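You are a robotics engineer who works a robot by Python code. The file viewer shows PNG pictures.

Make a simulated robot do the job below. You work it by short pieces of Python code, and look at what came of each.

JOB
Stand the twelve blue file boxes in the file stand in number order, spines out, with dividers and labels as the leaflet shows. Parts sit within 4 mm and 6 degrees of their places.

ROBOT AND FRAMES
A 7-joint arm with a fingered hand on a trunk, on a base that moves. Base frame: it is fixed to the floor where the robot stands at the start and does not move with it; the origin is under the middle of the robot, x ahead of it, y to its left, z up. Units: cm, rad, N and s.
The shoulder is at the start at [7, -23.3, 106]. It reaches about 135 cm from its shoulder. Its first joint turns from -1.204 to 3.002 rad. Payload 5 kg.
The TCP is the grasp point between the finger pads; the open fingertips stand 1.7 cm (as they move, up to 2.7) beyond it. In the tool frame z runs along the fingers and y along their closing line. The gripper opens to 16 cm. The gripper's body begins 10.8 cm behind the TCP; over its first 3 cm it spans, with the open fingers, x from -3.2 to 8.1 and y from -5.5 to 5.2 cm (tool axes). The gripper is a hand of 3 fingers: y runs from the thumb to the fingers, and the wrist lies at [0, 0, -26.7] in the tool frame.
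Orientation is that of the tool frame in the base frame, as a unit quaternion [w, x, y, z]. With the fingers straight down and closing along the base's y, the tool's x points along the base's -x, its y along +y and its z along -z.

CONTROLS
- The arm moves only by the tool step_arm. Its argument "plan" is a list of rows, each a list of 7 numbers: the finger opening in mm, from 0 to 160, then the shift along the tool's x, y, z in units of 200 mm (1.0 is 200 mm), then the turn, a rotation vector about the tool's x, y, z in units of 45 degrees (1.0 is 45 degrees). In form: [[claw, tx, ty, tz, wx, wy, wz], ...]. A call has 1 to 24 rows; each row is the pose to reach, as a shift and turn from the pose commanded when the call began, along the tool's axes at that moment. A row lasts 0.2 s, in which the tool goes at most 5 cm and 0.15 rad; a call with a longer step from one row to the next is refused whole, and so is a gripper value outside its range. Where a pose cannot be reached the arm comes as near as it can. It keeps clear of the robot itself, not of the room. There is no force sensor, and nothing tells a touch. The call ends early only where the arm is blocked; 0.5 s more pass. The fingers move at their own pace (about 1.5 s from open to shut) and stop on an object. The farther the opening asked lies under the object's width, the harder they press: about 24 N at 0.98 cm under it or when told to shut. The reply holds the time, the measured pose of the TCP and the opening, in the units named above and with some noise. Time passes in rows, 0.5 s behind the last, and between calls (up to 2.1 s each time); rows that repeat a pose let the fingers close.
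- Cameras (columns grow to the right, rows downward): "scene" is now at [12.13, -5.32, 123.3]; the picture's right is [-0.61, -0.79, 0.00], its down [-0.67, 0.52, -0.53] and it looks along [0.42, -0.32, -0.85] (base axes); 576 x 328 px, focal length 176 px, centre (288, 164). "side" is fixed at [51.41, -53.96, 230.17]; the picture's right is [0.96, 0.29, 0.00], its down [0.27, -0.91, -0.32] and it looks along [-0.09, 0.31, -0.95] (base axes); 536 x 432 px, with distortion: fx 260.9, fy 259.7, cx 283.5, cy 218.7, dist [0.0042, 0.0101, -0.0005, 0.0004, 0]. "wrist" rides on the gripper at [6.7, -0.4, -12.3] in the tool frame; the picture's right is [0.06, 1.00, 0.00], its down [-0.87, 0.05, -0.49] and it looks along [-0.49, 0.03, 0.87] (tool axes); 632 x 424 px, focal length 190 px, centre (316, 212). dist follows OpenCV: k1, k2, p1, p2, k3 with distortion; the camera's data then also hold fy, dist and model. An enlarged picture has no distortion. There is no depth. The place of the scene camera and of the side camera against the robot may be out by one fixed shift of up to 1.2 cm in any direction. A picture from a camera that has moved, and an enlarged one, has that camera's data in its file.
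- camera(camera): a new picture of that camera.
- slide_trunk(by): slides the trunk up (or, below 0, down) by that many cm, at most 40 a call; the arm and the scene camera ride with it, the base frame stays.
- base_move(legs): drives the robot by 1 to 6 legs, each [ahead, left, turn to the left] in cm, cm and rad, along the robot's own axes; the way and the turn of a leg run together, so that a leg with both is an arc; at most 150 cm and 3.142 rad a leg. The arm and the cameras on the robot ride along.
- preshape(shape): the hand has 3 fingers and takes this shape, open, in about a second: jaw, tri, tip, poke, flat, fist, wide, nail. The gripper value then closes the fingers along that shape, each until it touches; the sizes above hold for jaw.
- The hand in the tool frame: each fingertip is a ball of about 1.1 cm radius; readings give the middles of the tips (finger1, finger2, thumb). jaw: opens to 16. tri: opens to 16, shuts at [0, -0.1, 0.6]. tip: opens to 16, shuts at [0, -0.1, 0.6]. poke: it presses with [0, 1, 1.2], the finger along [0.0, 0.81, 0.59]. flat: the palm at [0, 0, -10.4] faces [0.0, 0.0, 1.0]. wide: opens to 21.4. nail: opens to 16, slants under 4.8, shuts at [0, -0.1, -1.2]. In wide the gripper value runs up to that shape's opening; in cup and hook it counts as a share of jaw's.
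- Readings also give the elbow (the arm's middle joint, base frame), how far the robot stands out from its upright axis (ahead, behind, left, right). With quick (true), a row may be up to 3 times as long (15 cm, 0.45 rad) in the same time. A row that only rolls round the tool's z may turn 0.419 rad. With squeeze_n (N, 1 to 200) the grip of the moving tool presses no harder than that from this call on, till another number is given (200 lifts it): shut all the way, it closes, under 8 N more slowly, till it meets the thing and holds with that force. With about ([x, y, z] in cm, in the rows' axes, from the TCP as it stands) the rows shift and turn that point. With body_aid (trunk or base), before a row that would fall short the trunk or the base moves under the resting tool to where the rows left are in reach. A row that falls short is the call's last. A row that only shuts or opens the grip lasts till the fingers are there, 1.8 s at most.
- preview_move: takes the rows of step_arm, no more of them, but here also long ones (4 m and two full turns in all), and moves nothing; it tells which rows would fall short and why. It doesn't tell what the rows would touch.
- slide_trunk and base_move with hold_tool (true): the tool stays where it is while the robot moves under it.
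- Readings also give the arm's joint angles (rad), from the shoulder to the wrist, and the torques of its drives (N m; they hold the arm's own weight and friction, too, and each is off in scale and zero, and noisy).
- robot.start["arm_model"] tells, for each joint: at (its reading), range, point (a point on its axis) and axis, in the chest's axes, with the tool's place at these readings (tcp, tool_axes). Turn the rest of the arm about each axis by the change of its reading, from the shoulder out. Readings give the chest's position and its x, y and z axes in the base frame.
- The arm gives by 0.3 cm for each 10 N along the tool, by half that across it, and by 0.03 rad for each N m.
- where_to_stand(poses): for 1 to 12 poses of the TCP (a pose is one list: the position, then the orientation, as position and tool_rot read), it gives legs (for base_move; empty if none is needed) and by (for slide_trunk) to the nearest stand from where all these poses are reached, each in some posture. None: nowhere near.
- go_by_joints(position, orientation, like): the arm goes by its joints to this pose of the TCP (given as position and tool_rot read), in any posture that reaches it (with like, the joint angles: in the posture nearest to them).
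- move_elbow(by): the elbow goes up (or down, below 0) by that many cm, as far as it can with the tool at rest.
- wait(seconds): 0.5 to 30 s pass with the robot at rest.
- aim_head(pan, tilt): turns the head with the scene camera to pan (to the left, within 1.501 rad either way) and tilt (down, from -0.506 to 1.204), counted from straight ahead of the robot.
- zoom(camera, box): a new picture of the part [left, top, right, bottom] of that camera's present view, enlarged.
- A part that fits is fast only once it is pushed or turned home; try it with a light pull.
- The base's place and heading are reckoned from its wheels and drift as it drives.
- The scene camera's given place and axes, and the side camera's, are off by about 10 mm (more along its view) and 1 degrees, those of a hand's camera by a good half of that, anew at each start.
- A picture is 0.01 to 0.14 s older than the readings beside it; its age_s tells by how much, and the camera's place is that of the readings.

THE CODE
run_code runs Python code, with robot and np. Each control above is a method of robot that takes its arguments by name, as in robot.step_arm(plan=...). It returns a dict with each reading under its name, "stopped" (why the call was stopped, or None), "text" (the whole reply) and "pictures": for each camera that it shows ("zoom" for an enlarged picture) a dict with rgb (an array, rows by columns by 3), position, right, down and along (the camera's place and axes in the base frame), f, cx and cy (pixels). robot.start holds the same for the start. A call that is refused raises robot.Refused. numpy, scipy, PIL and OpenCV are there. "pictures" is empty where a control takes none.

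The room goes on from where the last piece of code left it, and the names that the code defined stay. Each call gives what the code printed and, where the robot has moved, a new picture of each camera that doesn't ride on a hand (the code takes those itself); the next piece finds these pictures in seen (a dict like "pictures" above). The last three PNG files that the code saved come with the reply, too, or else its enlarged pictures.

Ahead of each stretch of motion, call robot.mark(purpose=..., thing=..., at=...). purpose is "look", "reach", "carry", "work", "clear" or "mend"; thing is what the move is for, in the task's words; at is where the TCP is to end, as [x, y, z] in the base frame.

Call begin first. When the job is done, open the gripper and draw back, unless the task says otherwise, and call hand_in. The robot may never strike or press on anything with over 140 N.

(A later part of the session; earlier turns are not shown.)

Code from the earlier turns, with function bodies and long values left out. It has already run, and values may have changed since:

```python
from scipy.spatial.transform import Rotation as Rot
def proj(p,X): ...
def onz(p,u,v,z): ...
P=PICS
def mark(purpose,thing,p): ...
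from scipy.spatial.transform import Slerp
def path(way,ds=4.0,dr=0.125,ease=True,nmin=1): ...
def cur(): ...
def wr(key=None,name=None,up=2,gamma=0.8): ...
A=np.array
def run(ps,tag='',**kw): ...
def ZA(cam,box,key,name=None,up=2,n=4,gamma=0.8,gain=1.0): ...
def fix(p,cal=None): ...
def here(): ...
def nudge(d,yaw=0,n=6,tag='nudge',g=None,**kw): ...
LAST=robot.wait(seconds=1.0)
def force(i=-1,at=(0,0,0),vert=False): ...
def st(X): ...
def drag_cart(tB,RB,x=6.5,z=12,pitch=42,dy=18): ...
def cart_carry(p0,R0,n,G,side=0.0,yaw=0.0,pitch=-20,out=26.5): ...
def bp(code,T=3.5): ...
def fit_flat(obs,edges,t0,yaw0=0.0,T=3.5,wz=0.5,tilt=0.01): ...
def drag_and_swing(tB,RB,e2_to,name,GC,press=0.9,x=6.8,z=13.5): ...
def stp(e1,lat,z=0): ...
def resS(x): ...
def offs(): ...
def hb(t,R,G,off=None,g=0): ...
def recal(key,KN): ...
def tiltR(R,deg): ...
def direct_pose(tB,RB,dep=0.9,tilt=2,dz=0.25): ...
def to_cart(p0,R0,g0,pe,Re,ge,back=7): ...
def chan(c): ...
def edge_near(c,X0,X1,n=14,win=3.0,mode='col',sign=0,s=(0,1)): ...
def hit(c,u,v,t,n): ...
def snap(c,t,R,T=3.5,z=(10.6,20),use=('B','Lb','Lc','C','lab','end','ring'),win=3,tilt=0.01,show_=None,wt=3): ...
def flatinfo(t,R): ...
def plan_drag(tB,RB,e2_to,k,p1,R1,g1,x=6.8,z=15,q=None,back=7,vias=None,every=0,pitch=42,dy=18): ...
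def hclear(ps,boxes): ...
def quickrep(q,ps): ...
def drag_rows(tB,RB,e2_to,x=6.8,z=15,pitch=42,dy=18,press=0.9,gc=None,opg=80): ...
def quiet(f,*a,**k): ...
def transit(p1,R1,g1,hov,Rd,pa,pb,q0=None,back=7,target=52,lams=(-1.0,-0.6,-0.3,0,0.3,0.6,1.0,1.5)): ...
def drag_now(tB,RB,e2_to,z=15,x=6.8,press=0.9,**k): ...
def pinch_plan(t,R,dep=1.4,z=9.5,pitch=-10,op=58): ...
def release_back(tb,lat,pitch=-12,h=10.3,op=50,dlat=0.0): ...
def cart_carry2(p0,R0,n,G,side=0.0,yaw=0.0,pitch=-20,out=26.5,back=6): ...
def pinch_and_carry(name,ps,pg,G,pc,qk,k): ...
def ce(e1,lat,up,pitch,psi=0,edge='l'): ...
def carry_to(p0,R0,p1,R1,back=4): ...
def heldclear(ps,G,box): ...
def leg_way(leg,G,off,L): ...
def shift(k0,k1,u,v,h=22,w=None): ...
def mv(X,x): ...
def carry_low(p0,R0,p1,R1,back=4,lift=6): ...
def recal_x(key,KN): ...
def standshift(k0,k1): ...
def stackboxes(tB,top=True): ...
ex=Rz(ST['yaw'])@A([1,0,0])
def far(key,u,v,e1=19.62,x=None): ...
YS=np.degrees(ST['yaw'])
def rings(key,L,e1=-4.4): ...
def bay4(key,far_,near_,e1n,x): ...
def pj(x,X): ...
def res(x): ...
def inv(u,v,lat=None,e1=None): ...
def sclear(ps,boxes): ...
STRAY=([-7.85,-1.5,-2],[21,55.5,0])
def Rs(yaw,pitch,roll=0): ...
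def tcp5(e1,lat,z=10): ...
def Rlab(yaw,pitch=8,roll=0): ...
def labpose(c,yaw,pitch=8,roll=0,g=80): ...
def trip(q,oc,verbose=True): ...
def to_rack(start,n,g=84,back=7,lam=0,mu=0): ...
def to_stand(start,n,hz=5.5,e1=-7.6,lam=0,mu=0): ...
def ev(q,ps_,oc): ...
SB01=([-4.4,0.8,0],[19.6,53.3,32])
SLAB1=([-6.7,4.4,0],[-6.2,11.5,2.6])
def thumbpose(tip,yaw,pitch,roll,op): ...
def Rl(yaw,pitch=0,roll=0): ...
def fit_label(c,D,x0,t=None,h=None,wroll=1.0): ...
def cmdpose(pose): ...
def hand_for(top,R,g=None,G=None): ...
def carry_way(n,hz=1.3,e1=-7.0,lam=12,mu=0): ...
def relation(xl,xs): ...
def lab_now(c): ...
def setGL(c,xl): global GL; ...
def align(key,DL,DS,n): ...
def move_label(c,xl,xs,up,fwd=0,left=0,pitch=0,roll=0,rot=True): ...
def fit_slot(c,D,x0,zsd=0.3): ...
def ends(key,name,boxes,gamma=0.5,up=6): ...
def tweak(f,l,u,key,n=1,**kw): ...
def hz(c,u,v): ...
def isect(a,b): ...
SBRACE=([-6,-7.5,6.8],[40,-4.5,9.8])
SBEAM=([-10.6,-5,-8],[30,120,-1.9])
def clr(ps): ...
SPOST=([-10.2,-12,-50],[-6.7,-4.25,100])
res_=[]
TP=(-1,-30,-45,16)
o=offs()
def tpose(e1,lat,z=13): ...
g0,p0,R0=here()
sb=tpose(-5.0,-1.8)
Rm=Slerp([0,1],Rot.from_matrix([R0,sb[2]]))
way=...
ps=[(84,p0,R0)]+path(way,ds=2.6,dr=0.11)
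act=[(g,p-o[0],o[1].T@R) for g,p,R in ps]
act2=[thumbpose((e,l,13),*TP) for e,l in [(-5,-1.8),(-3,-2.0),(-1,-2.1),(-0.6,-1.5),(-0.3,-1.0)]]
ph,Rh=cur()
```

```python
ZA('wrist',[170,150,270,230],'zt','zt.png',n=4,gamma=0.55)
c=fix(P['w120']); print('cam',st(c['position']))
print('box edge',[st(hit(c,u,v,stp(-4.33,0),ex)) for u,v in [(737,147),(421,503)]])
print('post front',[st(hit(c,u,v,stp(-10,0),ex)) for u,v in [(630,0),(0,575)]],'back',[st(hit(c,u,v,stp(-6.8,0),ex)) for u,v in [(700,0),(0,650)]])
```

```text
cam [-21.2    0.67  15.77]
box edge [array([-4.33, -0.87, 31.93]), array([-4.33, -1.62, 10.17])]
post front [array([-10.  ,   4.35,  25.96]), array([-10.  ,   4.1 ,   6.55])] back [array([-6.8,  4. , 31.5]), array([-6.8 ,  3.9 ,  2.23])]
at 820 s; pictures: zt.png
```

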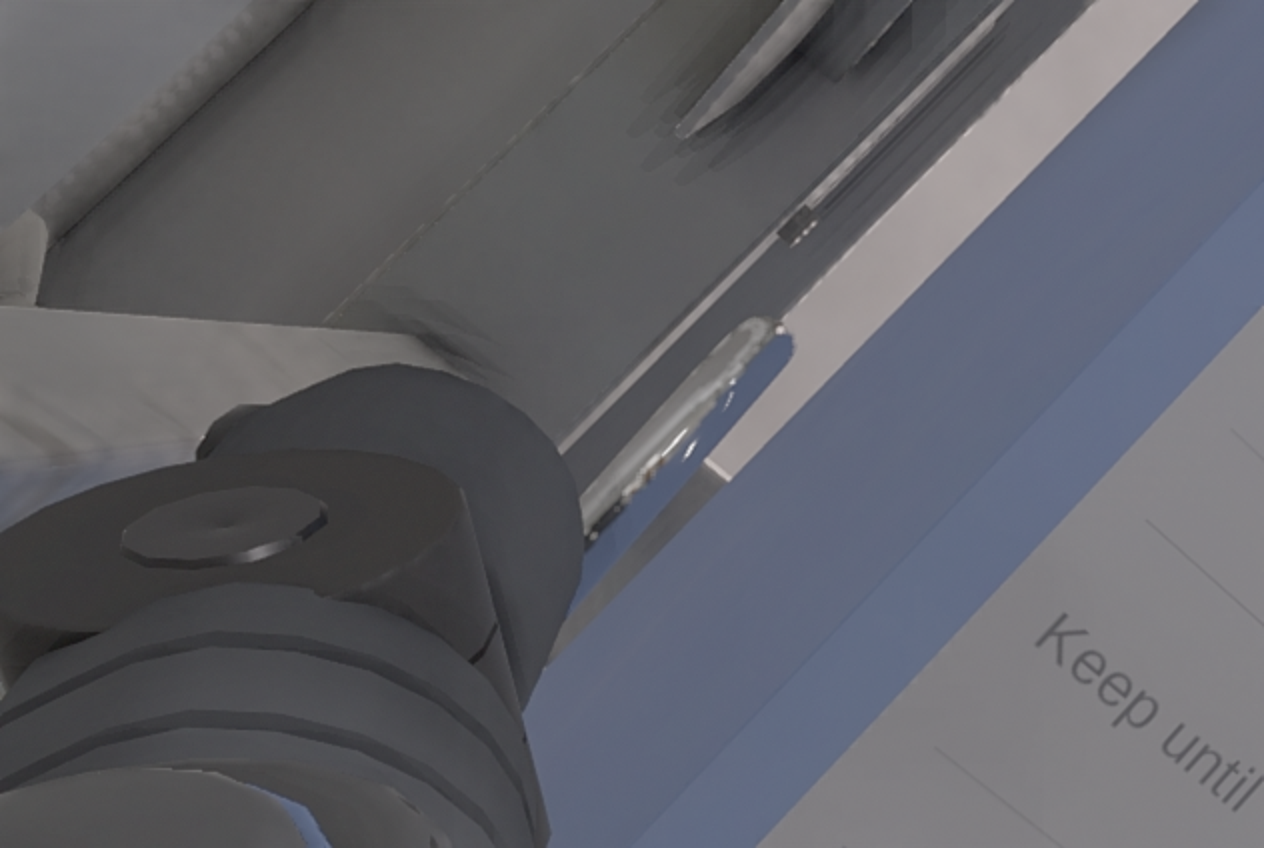

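```python
c=fix(P['zt'])
print('wire',[st(hit(c,u,v,stp(0,0),ex)) for u,v in [(600,535),(680,440),(765,345)]],'edges',[st(hit(c,u,v,stp(0,0),ex)) for u,v in [(632,448),(680,490)]])
print('far edge',[st(hit(c,u,v,stp(19.65,0),ex)) for u,v in [(1195,0),(730,482),(550,668)]])
print('near edge',[st(hit(c,u,v,stp(-4.33,0),ex)) for u,v in [(1262,182),(636,845)]])
print('thumb',proj(c,c['hp']+c['hR']@A(LAST['fingertips'][2]))*2)
```

```text
wire [array([ 0.  ,  0.75, 13.1 ]), array([ 0.  ,  0.84, 14.24]), array([ 0.  ,  0.9 , 15.43])] edges [array([ 0.  ,  1.09, 13.9 ]), array([-0.  ,  0.53, 13.88])]
far edge [array([19.65,  0.02, 25.48]), array([19.65, -0.11, 12.81]), array([19.65, -0.15,  8.23])]
near edge [array([-4.33, -0.94, 19.13]), array([-4.33, -1.  , 12.  ])]
thumb [[385.43 522.89]]
at 820 s; pictures: none, as the robot has not moved
```

```python
o=offs(); way=[here(),tpose(-2.5,-1.9),tpose(-0.9,-1.95)]
ps=path(way,ds=1.2,ease=(True,False))+path([way[-1],tpose(-0.5,-1.65),tpose(-0.4,-1.0)],ds=0.25,ease=(False,True))
mark('work','divider',ps[-1][1]); run(ps,'d1push')
ph,Rh=cur(); print([st(ph+Rh@A(t)) for t in LAST['fingertips']],offs()[0],force(-1))
wr('w121'); ZA('wrist',[170,150,270,230],'zt_2','zt_2.png',n=4,gamma=0.55); wr('w121','w121.png',gamma=0.7)
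```

```text
d1push t 821.9 stop None room [ 86.52  75.96 110.24] ypr [  0.52 -29.85 -44.72] open 15.9 q [ 0.75  0.21 -0.14  1.2   0.73  0.09  0.73] el [25. 47. 83.] zc 119.98
   model [ 0.75  0.21 -0.13  1.19  0.72  0.09  0.73]
[array([ -7.5 , -10.92,  24.92]), array([ -6.48, -13.05,  23.09]), array([-0.51,  1.  , 12.73])] [-0.12 -0.22  0.27] (array([-0.5,  1.7,  0.7]), array([2. , 0.8, 1. ]), array([-0. ,  1.4,  0.2, -1.7,  0.7, -0.1, -0.1]))
at 822 s; pictures: scene, side, zt_2.png, w121.png
```

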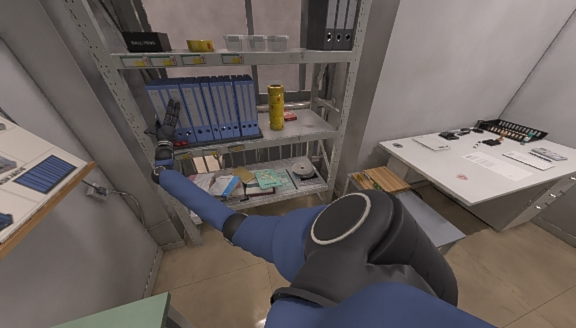

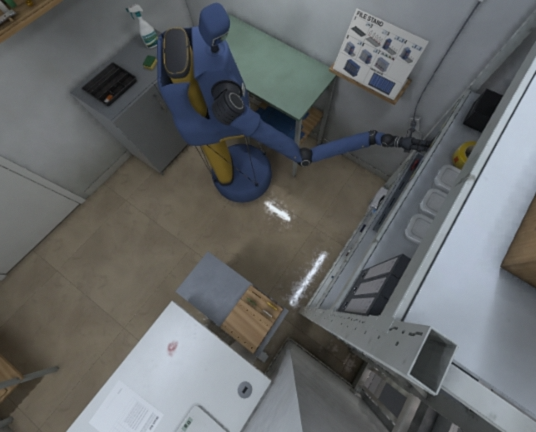

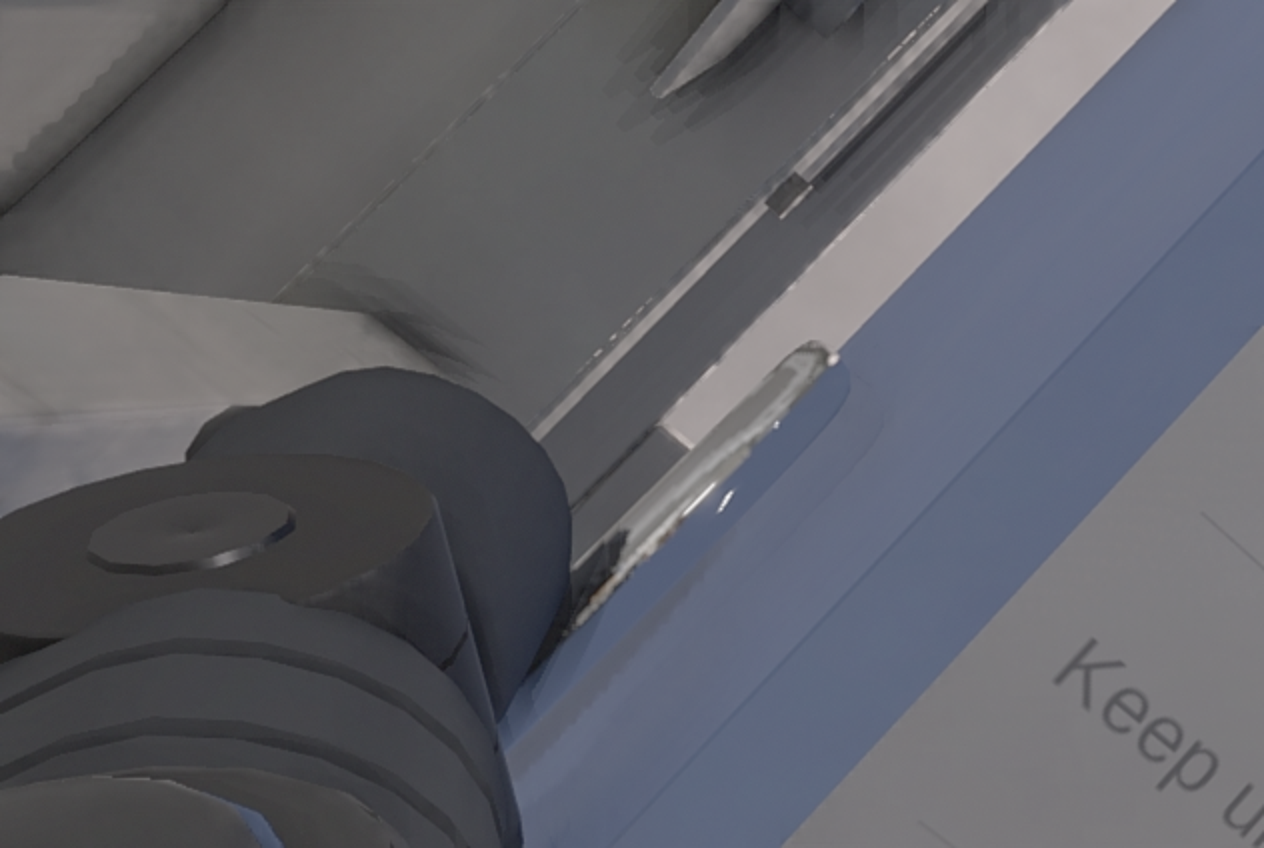

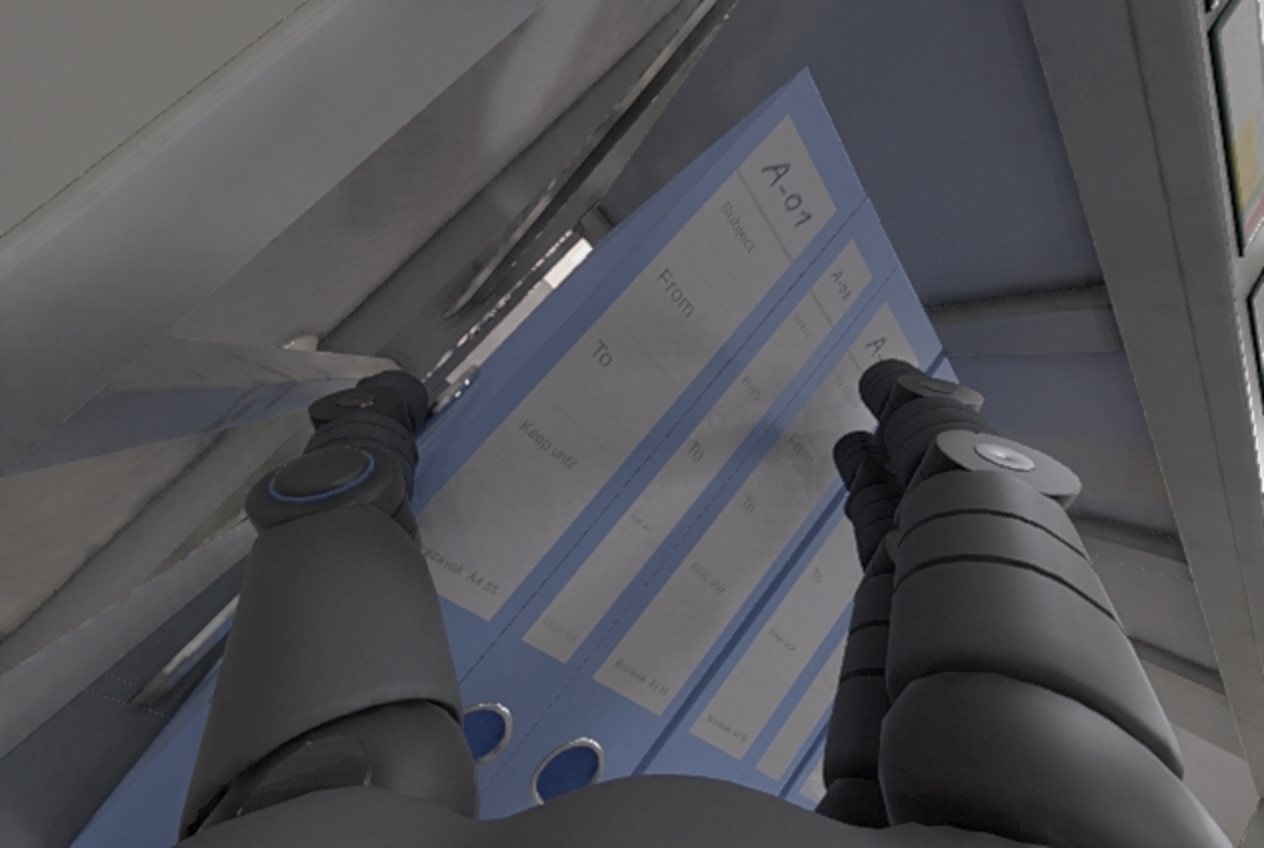

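```python
c=fix(P['zt_2'])
print('wire',[st(hit(c,u,v,stp(0,0),ex)) for u,v in [(570,640),(690,515),(815,372)]])
print('far edge',[st(hit(c,u,v,stp(19.65,0),ex)) for u,v in [(1174,0),(842,348)]])
print('near edge',[st(hit(c,u,v,stp(-4.33,0),ex)) for u,v in [(1262,150),(612,845)]])
ZA('wrist',[40,290,130,380],'zt_3','zt_3.png',n=4,gamma=0.5)
ZA('scene',[150,68,182,86],'zt_4','zt_4.png',up=2,gamma=0.7)
```

```text
wire [array([ 0.  , -0.33, 12.83]), array([ 0.  , -0.32, 14.1 ]), array([-0.  , -0.25, 15.52])]
far edge [array([19.65, -0.37, 23.96]), array([19.65, -0.45, 15.76])]
near edge [array([-4.33, -1.14, 18.35]), array([-4.33, -1.19, 12.84])]
at 822 s; pictures: zt_3.png, zt_4.png
```

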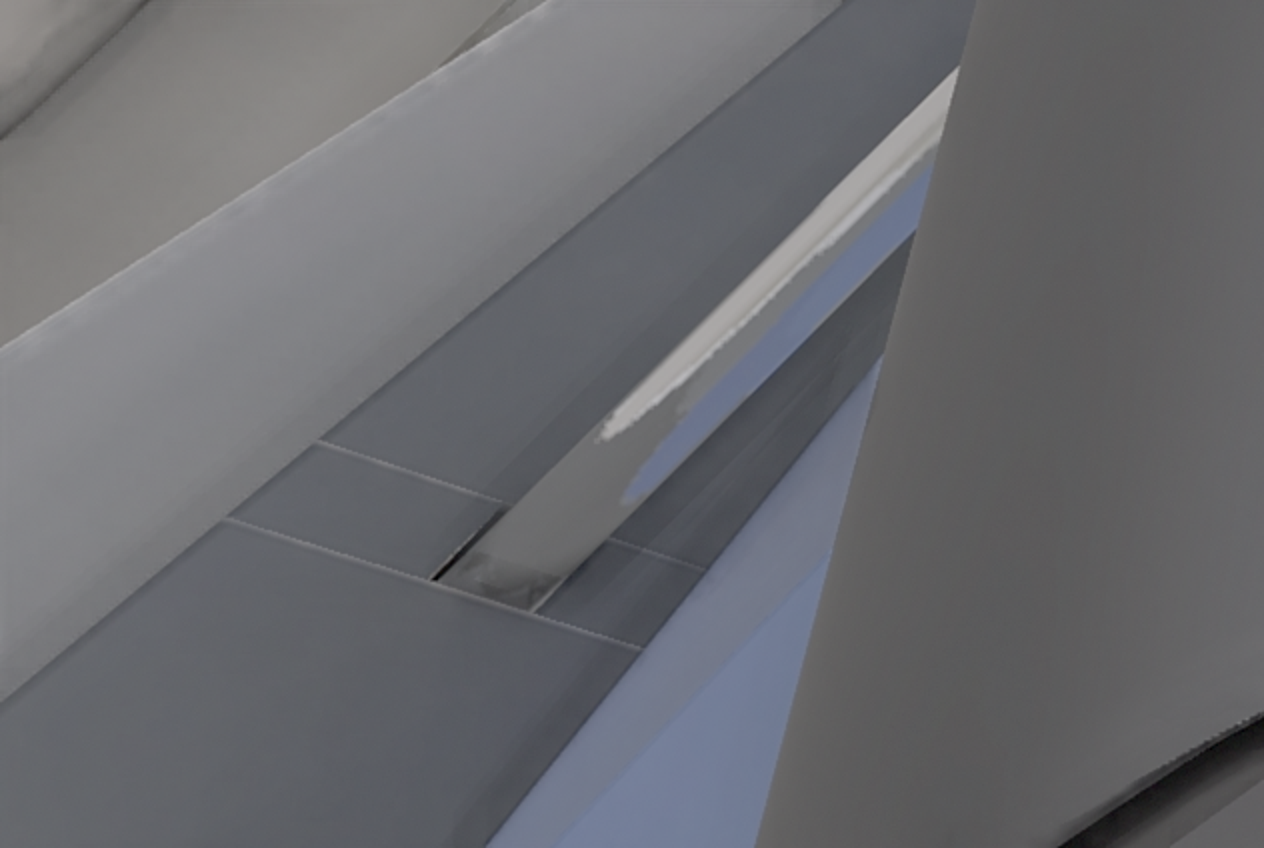

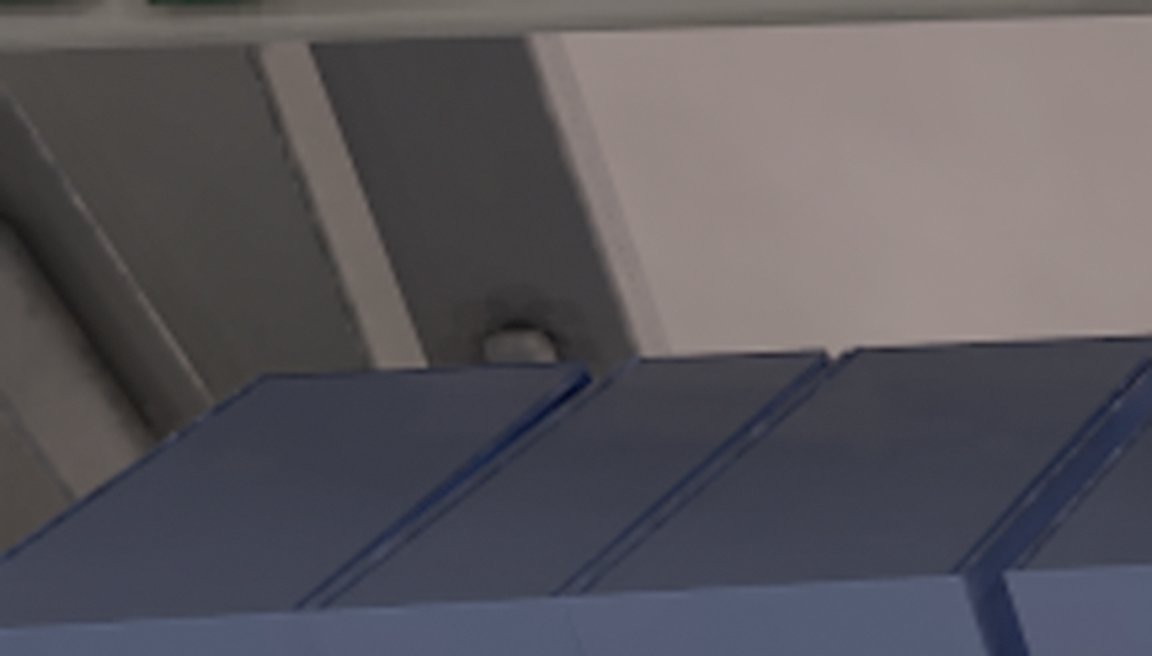

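```python
c=fix(P['zt_3'])
for n,(u,v) in {'hole fL':(432,580),'hole fR':(533,612),'hole bL':(505,503),'box@front':(641,650),'box@back':(706,570),'box near':(486,847),'tray edge':(224,518)}.items(): print(n,st(onz(c,u/2,v/2,92.05)))
print('wire',[st(hit(c,u,v,stp(0,0),ex)) for u,v in [(530,545),(720,365),(925,165)]])
print('near edge',[st(hit(c,u,v,stp(-4.33,0),ex)) for u,v in [(828,558),(560,847)]])
cw=fix(P['w121']); print('top',st(hit(cw,807,66,stp(-4.33,0),ex)))
```

```text
hole fL [-0.59  0.24  0.  ]
hole fR [-0.59 -0.37  0.  ]
hole bL [0.08 0.27 0.  ]
box@front [-0.61 -1.08  0.  ]
box@back [ 0.09 -1.06  0.  ]
box near [-2.08 -1.14  0.  ]
tray edge [-0.62  1.42  0.  ]
wire [array([ 0.  , -0.05, -0.14]), array([ 0.  , -0.12,  1.47]), array([-0.  , -0.16,  3.32])]
near edge [array([-4.33, -1.24,  4.4 ]), array([-4.33, -1.27,  2.51])]
top [-4.33 -1.09 32.1 ]
at 822 s; pictures: none, as the robot has not moved
```

```python
o=offs(); Rq=Rs(0,10,0)
def cp(g,p,R): return (g,p+o[0],o[1]@R)
tipu=A([1.5,0.28,0.49]); endp=lambda e1,lat:cp(0,stp(e1,lat,8.8)-Rq@tipu,Rq)
s0=tpose(-0.7,-1.6); s1=tpose(-6.5,-1.5); Rm=Slerp([0,1],Rot.from_matrix([s1[2],Rq]))
way=[here(),s0,s1,(120,s1[1]+A([-3.0,-1.5,-2.5]),Rm(0.3).as_matrix()),(50,stp(-11.5,7.5,9.5),Rm(0.8).as_matrix()),(0,endp(-8.5,8.3)[1],endp(-8.5,8.3)[2]),endp(-6.0,8.3)]
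ps=path(way[:2],ds=0.4,ease=(True,False))+path(way[1:],ds=2.0,dr=0.1,ease=(False,True))
act=[(g,p-o[0],o[1].T@R) for g,p,R in ps]
for n,b in (('box',SB01),('post',SPOST),('label',SLAB1),('beam',SBEAM)): print(n,sclear(act,[b]))
print([round(g) for g,p,R in ps]); r_=ev(A(LAST['joint angles']),ps,None); print(r_)
if sclear(act,[SPOST]).min()>0.4 and sclear(act,[SLAB1]).min()>0.5 and r_[1]['arm'][0]>4:
    mark('mend','file box 02',ps[-1][1]); run(ps,'to02',squeeze_n=200)
    ph,Rh=cur(); print([st(ph+Rh@A(t)) for t in LAST['fingertips']],offs()[0])
    wr('w122'); wr('w122','w122.png',gamma=0.7)
```

```text
box [0.43 0.73 1.02 1.21 1.26 1.94 3.27 4.63 5.6  5.98 6.12 6.05 5.83 5.48 5.03 4.02 2.62 1.09 0.32]
post [1.38 1.08 0.79 0.76 0.8  1.3  1.56 2.51 3.33 3.94 4.49 4.96 5.26 5.54 6.04 6.82 6.8  6.14 5.88]
label [ 6.68  6.91  7.13  7.59  8.14  8.95 10.31 10.73 10.62 10.28  9.65  8.8   7.82  6.82  5.6   3.88  2.64  2.11  2.07]
beam [ 9.32  9.43  9.54  9.71  9.71  9.85 10.73 11.33 11.72 11.85 11.69 11.21 10.51  9.82  8.68  7.21  6.57  6.57  6.57]
[160, 160, 160, 160, 160, 160, 148, 136, 124, 111, 98, 85, 72, 59, 44, 21, 0, 0, 0]
(array([ 0.74, -0.03,  0.2 ,  1.45,  0.74, -0.56,  1.04]), {'n': 19, 'sw': -14, 'marg': 0.35, 'j': 2, 'err': 0.0, 'body': 5.2, 'arm': (4.8, 'green'), 'hand': (4.5, 'postL')})
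to02 t 826.2 stop None room [84.04 73.48 99.67] ypr [ 1.66  9.56 -0.22] open 2.85 q [ 0.74 -0.04  0.2   1.46  0.75 -0.55  1.03] el [17. 55. 81.] zc 119.9
   model [ 0.74 -0.03  0.2   1.45  0.74 -0.56  1.04]
[array([ -5.78, -10.06,   9.02]), array([ -6.37, -10.02,   6.04]), array([-6.23, -4.78,  7.44])] [-0.08 -0.21  0.06]
at 826 s; pictures: scene, side, w122.png
```

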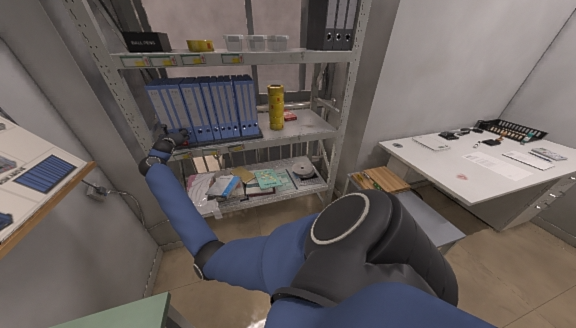

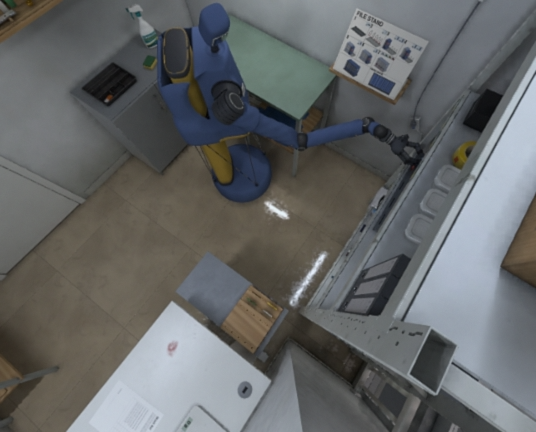

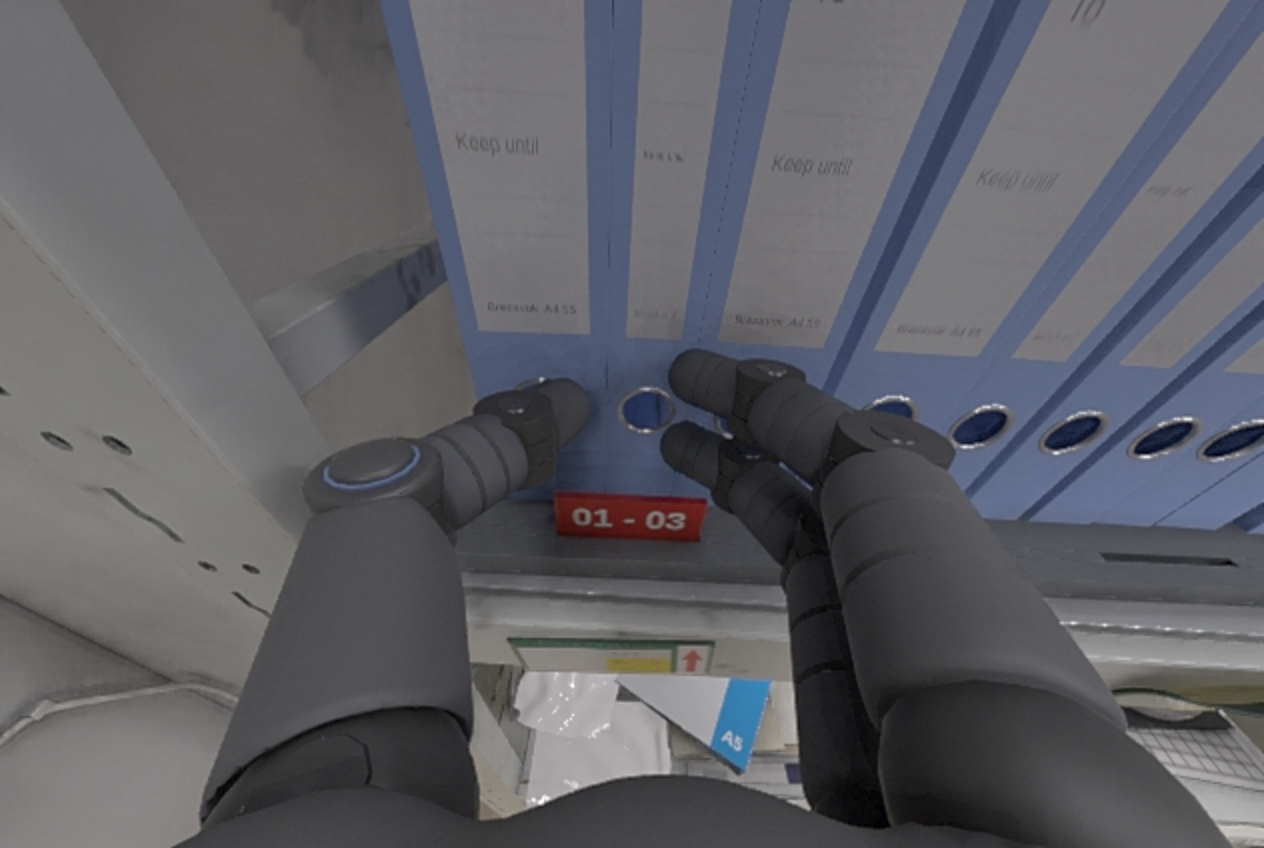

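```python
r=robot.camera(camera='wrist'); print(r.get('opening'),r.get('fingertips'))
ZA('wrist',[220,130,460,290],'zb1','zb1.png',n=3,gamma=0.7)
c=fix(P['w122'])
for n,(u,v) in {'01L':(463,330),'01/02':(608,340),'02/03':(700,335),'03R':(843,350),'04L':(862,350),'lab01 L':(479,331),'lab01 R':(590,335),'lab02 L':(626,337),'lab02 R':(683,340),'lab03 L':(719,342),'lab03 R':(824,347),'lab04 L':(875,350),'lab04 R':(979,356)}.items(): print(n,st(hit(c,u,v,stp(-4.35,0),ex)))
print('red',st(onz(c,557/2,536/2,92.05)),st(onz(c,700/2,542/2,92.05)),'slot2',st(onz(c,1103/2,560/2,92.05)),st(onz(c,1239/2,566/2,92.05)))
```

```text
None None
01L [-4.35 -1.07  9.52]
01/02 [-4.35 -6.58  9.48]
02/03 [ -4.35 -10.05   9.93]
03R [ -4.35 -15.64   9.68]
04L [ -4.35 -16.36   9.73]
lab01 L [-4.35 -1.67  9.52]
lab01 R [-4.35 -5.89  9.64]
lab02 L [-4.35 -7.26  9.65]
lab02 R [-4.35 -9.44  9.68]
lab03 L [ -4.35 -10.82   9.69]
lab03 R [ -4.35 -14.87   9.75]
lab04 L [ -4.35 -16.86   9.76]
lab04 R [ -4.35 -20.94   9.78]
red [-6.71 -4.41  0.  ] [ -6.64 -11.48   0.  ] slot2 [ -6.51 -32.25   0.  ] [ -6.46 -39.56   0.  ]
at 827 s; pictures: zb1.png
```

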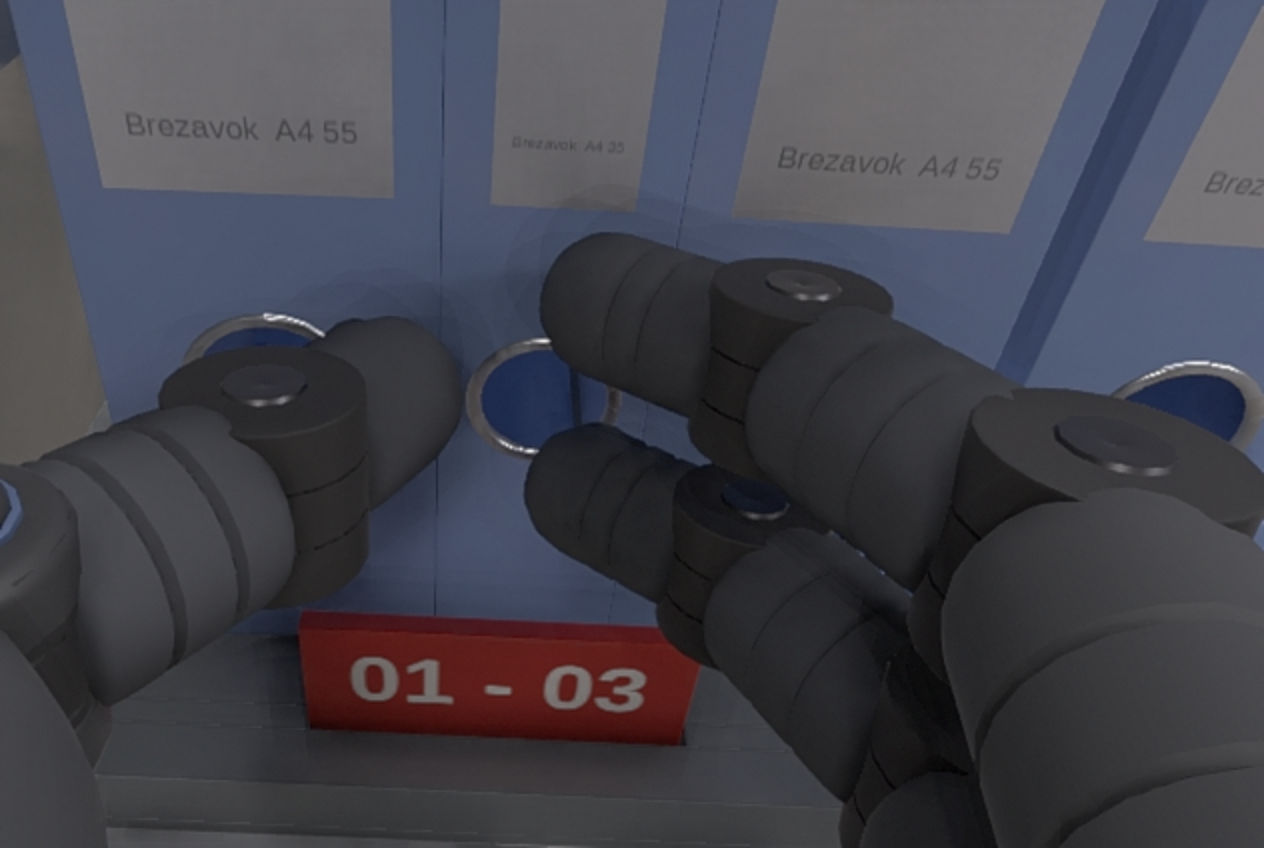

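```python
g0,p0,R0=here(); d=Rl(YS)@A([0.58,-0.25,0])
mark('mend','file box 02',p0+d); run([(0,p0,R0),(0,p0+d*0.6,R0),(0,p0+d,R0)],'press02')
ph,Rh=cur(); print([st(ph+Rh@A(t)) for t in LAST['fingertips']],offs()[0],force(-1))
f_=force(-1)[0]
if f_[0]<-2:
    nudge(Rl(YS)@A([0,0.55,0]),n=3,tag='drag02'); print(offs()[0],force(-1))
wr('w123'); wr('w123','w123.png',gamma=0.7)
```

```text
press02 t 828.0 stop None room [84.66 73.16 99.62] ypr [ 1.66  9.56 -0.22] open 0.0 q [ 0.74 -0.04  0.21  1.45  0.74 -0.55  1.04] el [17. 56. 81.] zc 119.9
   model [ 0.74 -0.03  0.21  1.44  0.73 -0.56  1.04]
[array([-5.57, -8.5 ,  8.93]), array([-5.88, -8.68,  6.06]), array([-5.79, -7.73,  7.48])] [-0.12 -0.13  0.11] (array([-7.8, -1.1,  1. ]), array([2.9, 0.9, 0.7]), array([ 0.7,  1.4,  1. , -2.6, -0.2,  0.1,  0.1]))
drag02 t 828.8 stop None room [84.7  73.69 99.49] ypr [ 1.59  9.57 -0.15] open 0.0 q [ 0.75 -0.04  0.21  1.44  0.74 -0.54  1.04] el [17. 56. 81.] zc 119.9
   model [ 0.75 -0.04  0.21  1.43  0.74 -0.55  1.04]
[-0.17 -0.11  0.24] (array([-0.9, -0.4,  0.4]), array([2.9, 0.9, 0.7]), array([-0.4,  0. ,  0.1, -0.4, -0.1, -0.1, -0. ]))
at 829 s; pictures: scene, side, w123.png
```

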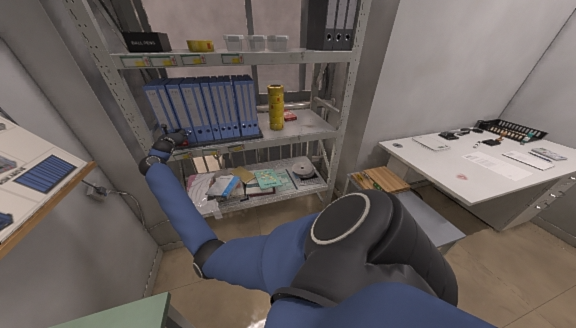

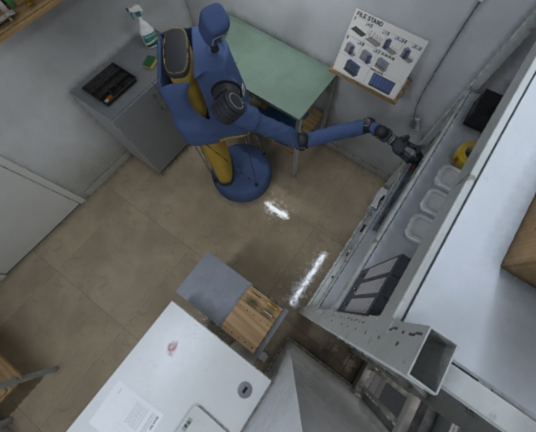

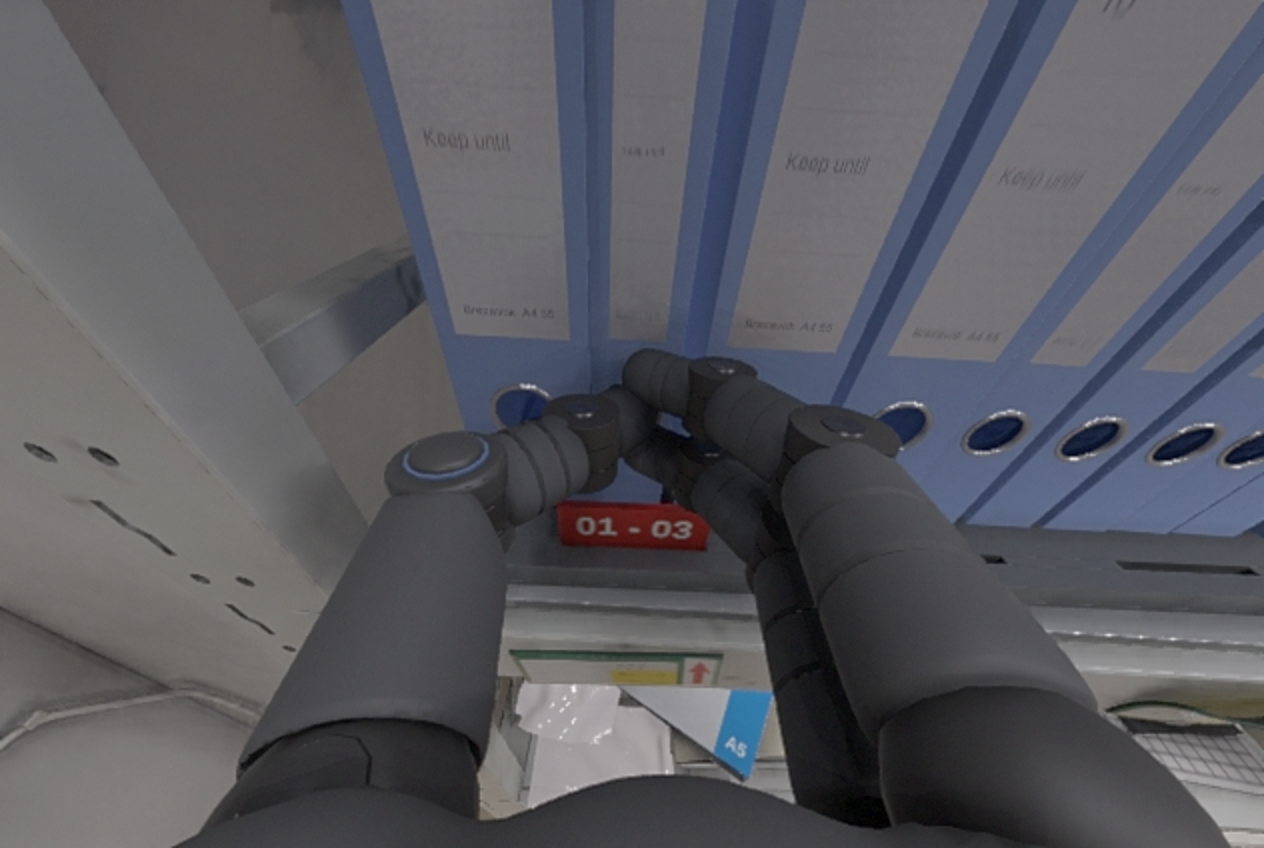

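```python
c=fix(P['w123'])
for n,(u,v) in {'01L top':(341,0),'01L':(440,335),'01L low':(466,430),'01/02 top':(586,0),'01/02':(590,380),'02R top':(738,0),'02R':(690,335),'02R low':(661,495),'03L top':(772,0),'03L':(708,340),'03L low':(672,497),'03R':(855,355),'04L':(874,355)}.items(): print(n,st(hit(c,u,v,stp(-4.35,0),ex)))
print('red',st(onz(c,562/2,545/2,92.05)),st(onz(c,707/2,550/2,92.05)))
ZA('scene',[135,65,275,165],'s123','s123.png',up=2)
ZA('scene',[140,70,190,120],'s123b','s123b.png',up=2)
```

```text
01L top [-4.35 -0.06 17.74]
01L [-4.35 -0.18  9.38]
01L low [-4.35 -0.15  4.81]
01/02 top [-4.35 -5.71 18.05]
01/02 [-4.35 -5.69  7.81]
02R top [-4.35 -9.17 18.24]
02R [-4.35 -9.35  9.99]
02R low [-4.35 -9.24  1.14]
03L top [-4.35 -9.94 18.29]
03L [ -4.35 -10.04   9.84]
03L low [-4.35 -9.81  1.03]
03R [ -4.35 -15.63   9.6 ]
04L [ -4.35 -16.33   9.65]
red [-6.78 -4.52  0.  ] [ -6.66 -11.49   0.  ]
at 829 s; pictures: s123.png, s123b.png
```

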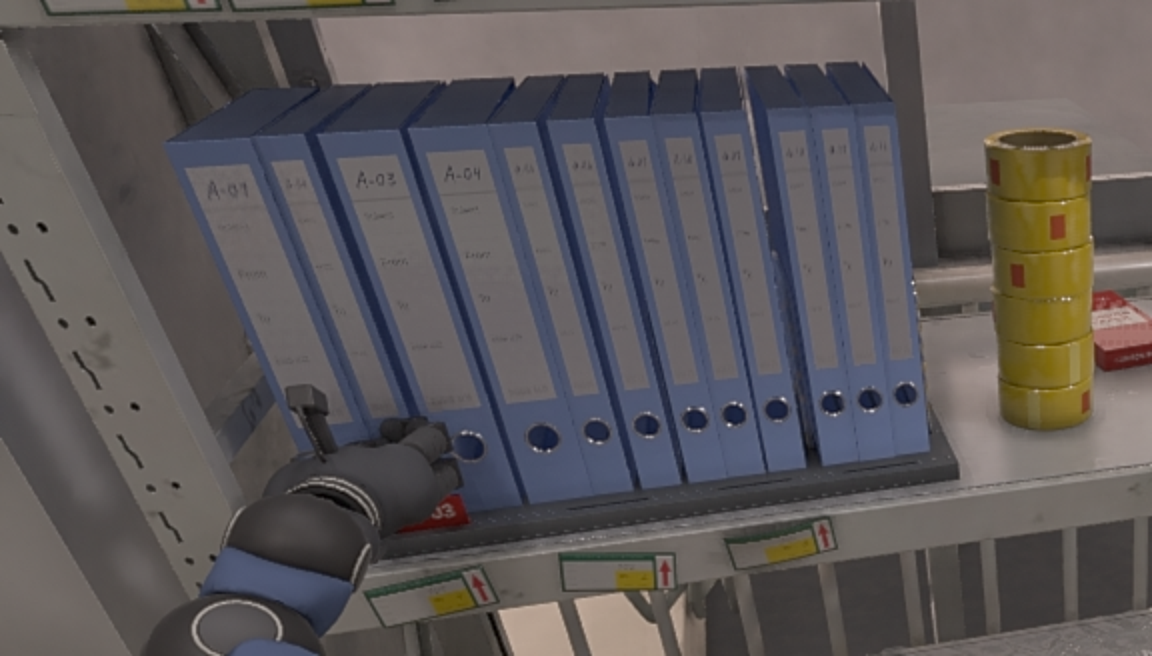

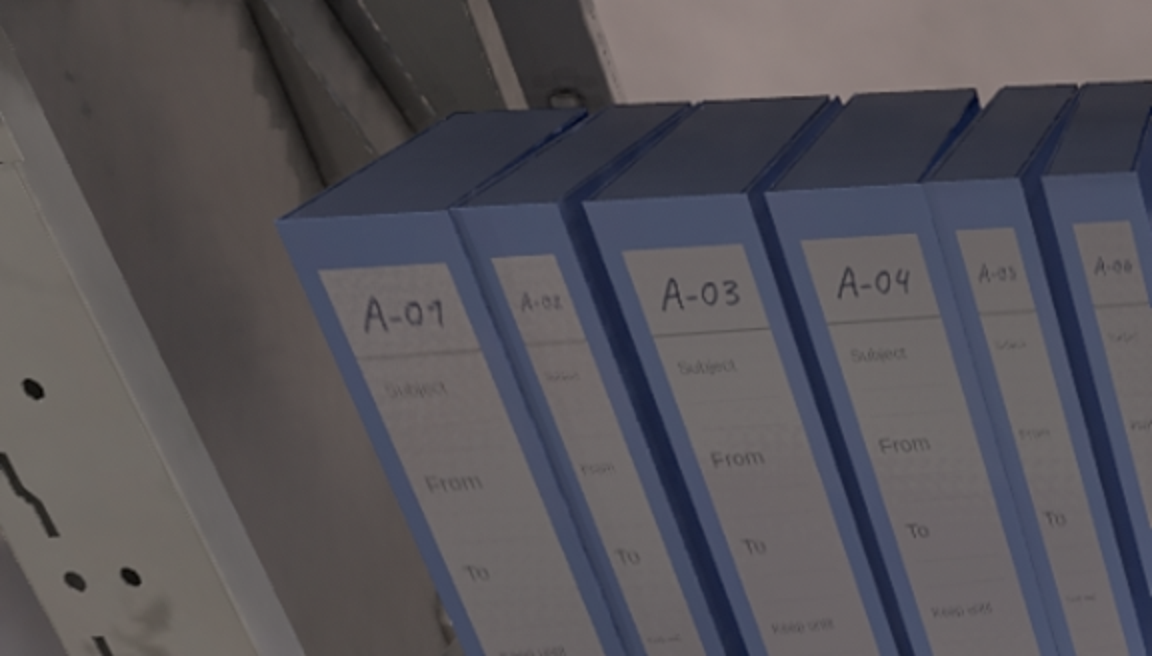

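```python
o=offs(); Rq=Rs(0,-10,0); tipl=A([-1.5,0.25,0.4]); endq=lambda e1,lat:cp(0,stp(e1,lat,8.7)-Rq@tipl,Rq)
g0,p0,R0=here()
way=[here(),(0,p0+A([-1.3,0.6,0.4]),R0),endq(-6.9,3.4),endq(-5.8,2.6)]
ps=path(way,ds=1.3,dr=0.08)
act=[(g,p-o[0],o[1].T@R) for g,p,R in ps]
for n,b in (('box',SB01),('post',SPOST),('label',SLAB1),('beam',SBEAM)): print(n,sclear(act,[b]))
r_=ev(A(LAST['joint angles']),ps,None); print(r_)
if sclear(act,[SPOST]).min()>0.4 and sclear(act,[SLAB1]).min()>0.5 and r_[1]['arm'][0]>4:
    mark('mend','file box 01',ps[-1][1]); run(ps,'to01')
    ph,Rh=cur(); print([st(ph+Rh@A(t)) for t in LAST['fingertips']],offs()[0],force(-1))
    wr('w124'); wr('w124','w124.png',gamma=0.7)
```

```text
box [0.28 1.05 1.25 1.37 1.27 1.15 0.48 0.03]
post [5.49 5.15 4.46 3.64 2.83 2.13 1.21 0.71]
label [2.24 2.67 3.29 4.02 4.64 4.83 4.61 4.5 ]
beam [6.74 7.15 7.74 8.28 8.58 8.49 8.34 8.28]
(array([ 0.72, -0.02,  0.13,  1.32,  0.62, -0.15,  1.23]), {'n': 8, 'sw': -10, 'marg': 0.35, 'j': 2, 'err': 0.01, 'body': 5.6, 'arm': (5.0, 'green'), 'hand': (1.9, 'postL')})
to01 t 830.7 stop None room [ 84.1   79.37 102.35] ypr [ 1.78 -9.61 -0.19] open 0.0 q [ 0.72 -0.02  0.12  1.32  0.62 -0.14  1.22] el [16. 55. 80.] zc 119.95
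   model [ 0.72 -0.02  0.13  1.32  0.62 -0.15  1.23]
[array([-6.44, -2.28, 11.78]), array([-5.79, -2.46,  8.97]), array([-6.17, -1.5 , 10.34])] [-0.07 -0.33  0.05] (array([-0.4,  0. ,  0.1]), array([2.7, 0.8, 0.8]), array([-0.2, -0.1,  0.6, -0.7,  0. ,  0.1,  0. ]))
at 831 s; pictures: scene, side, w124.png
```

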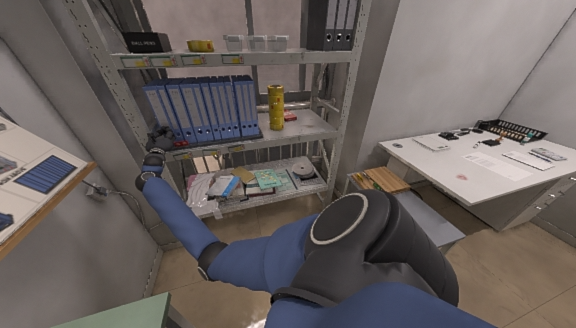

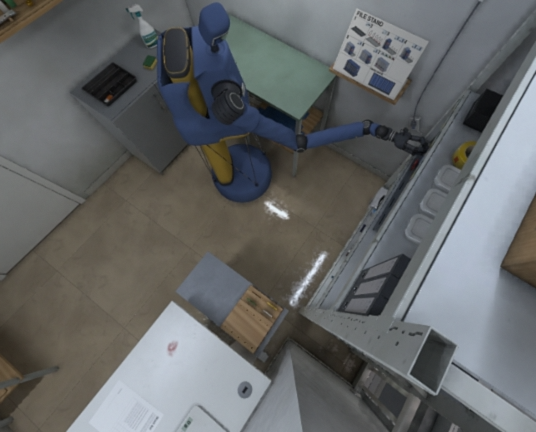

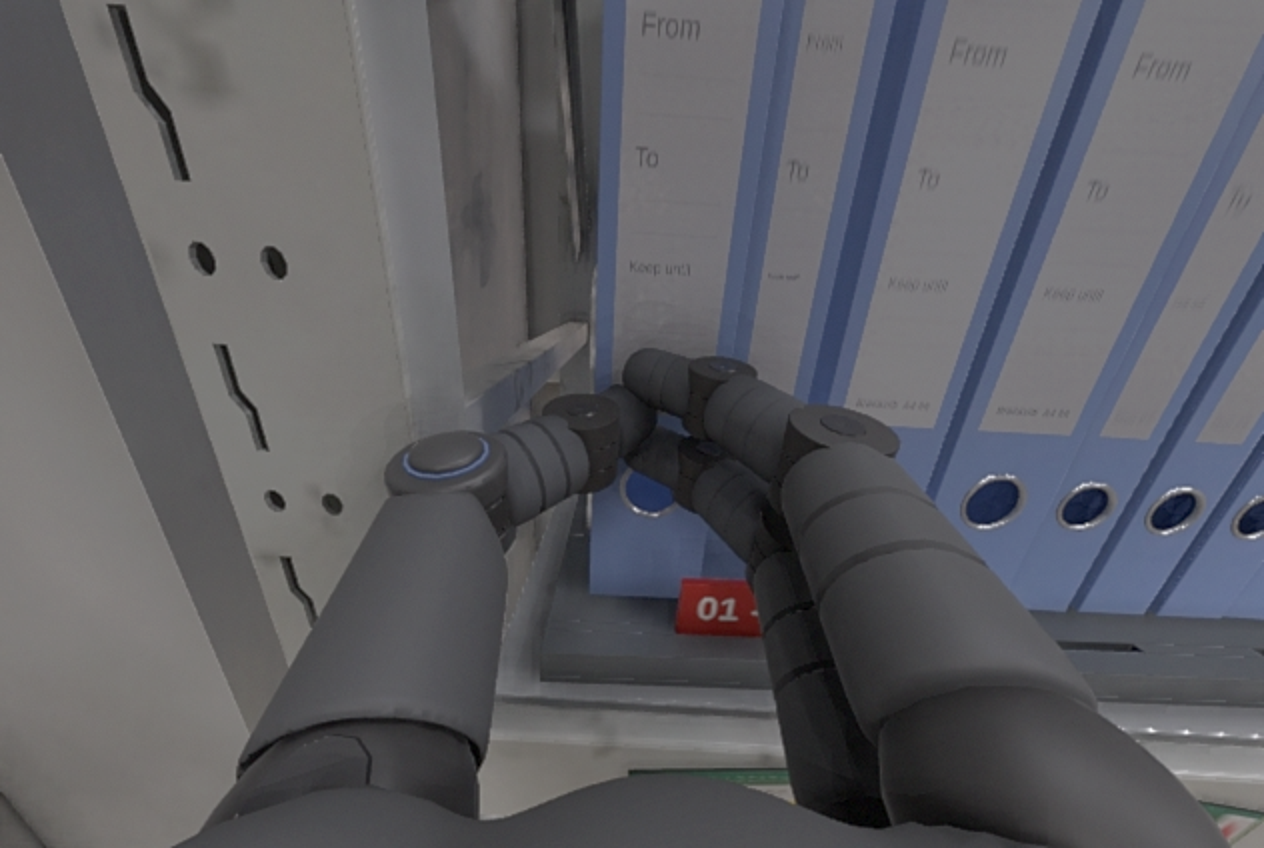

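```python
ZA('wrist',[260,120,340,200],'zu1','zu1.png',n=4,gamma=0.55)
ZA('wrist',[262,235,382,325],'zu2','zu2.png',n=4,gamma=0.55); print(st(fix(P['zu1'])['position']))
```

```text
[-19.66  -1.61  14.61]
at 831 s; pictures: zu1.png, zu2.png
```

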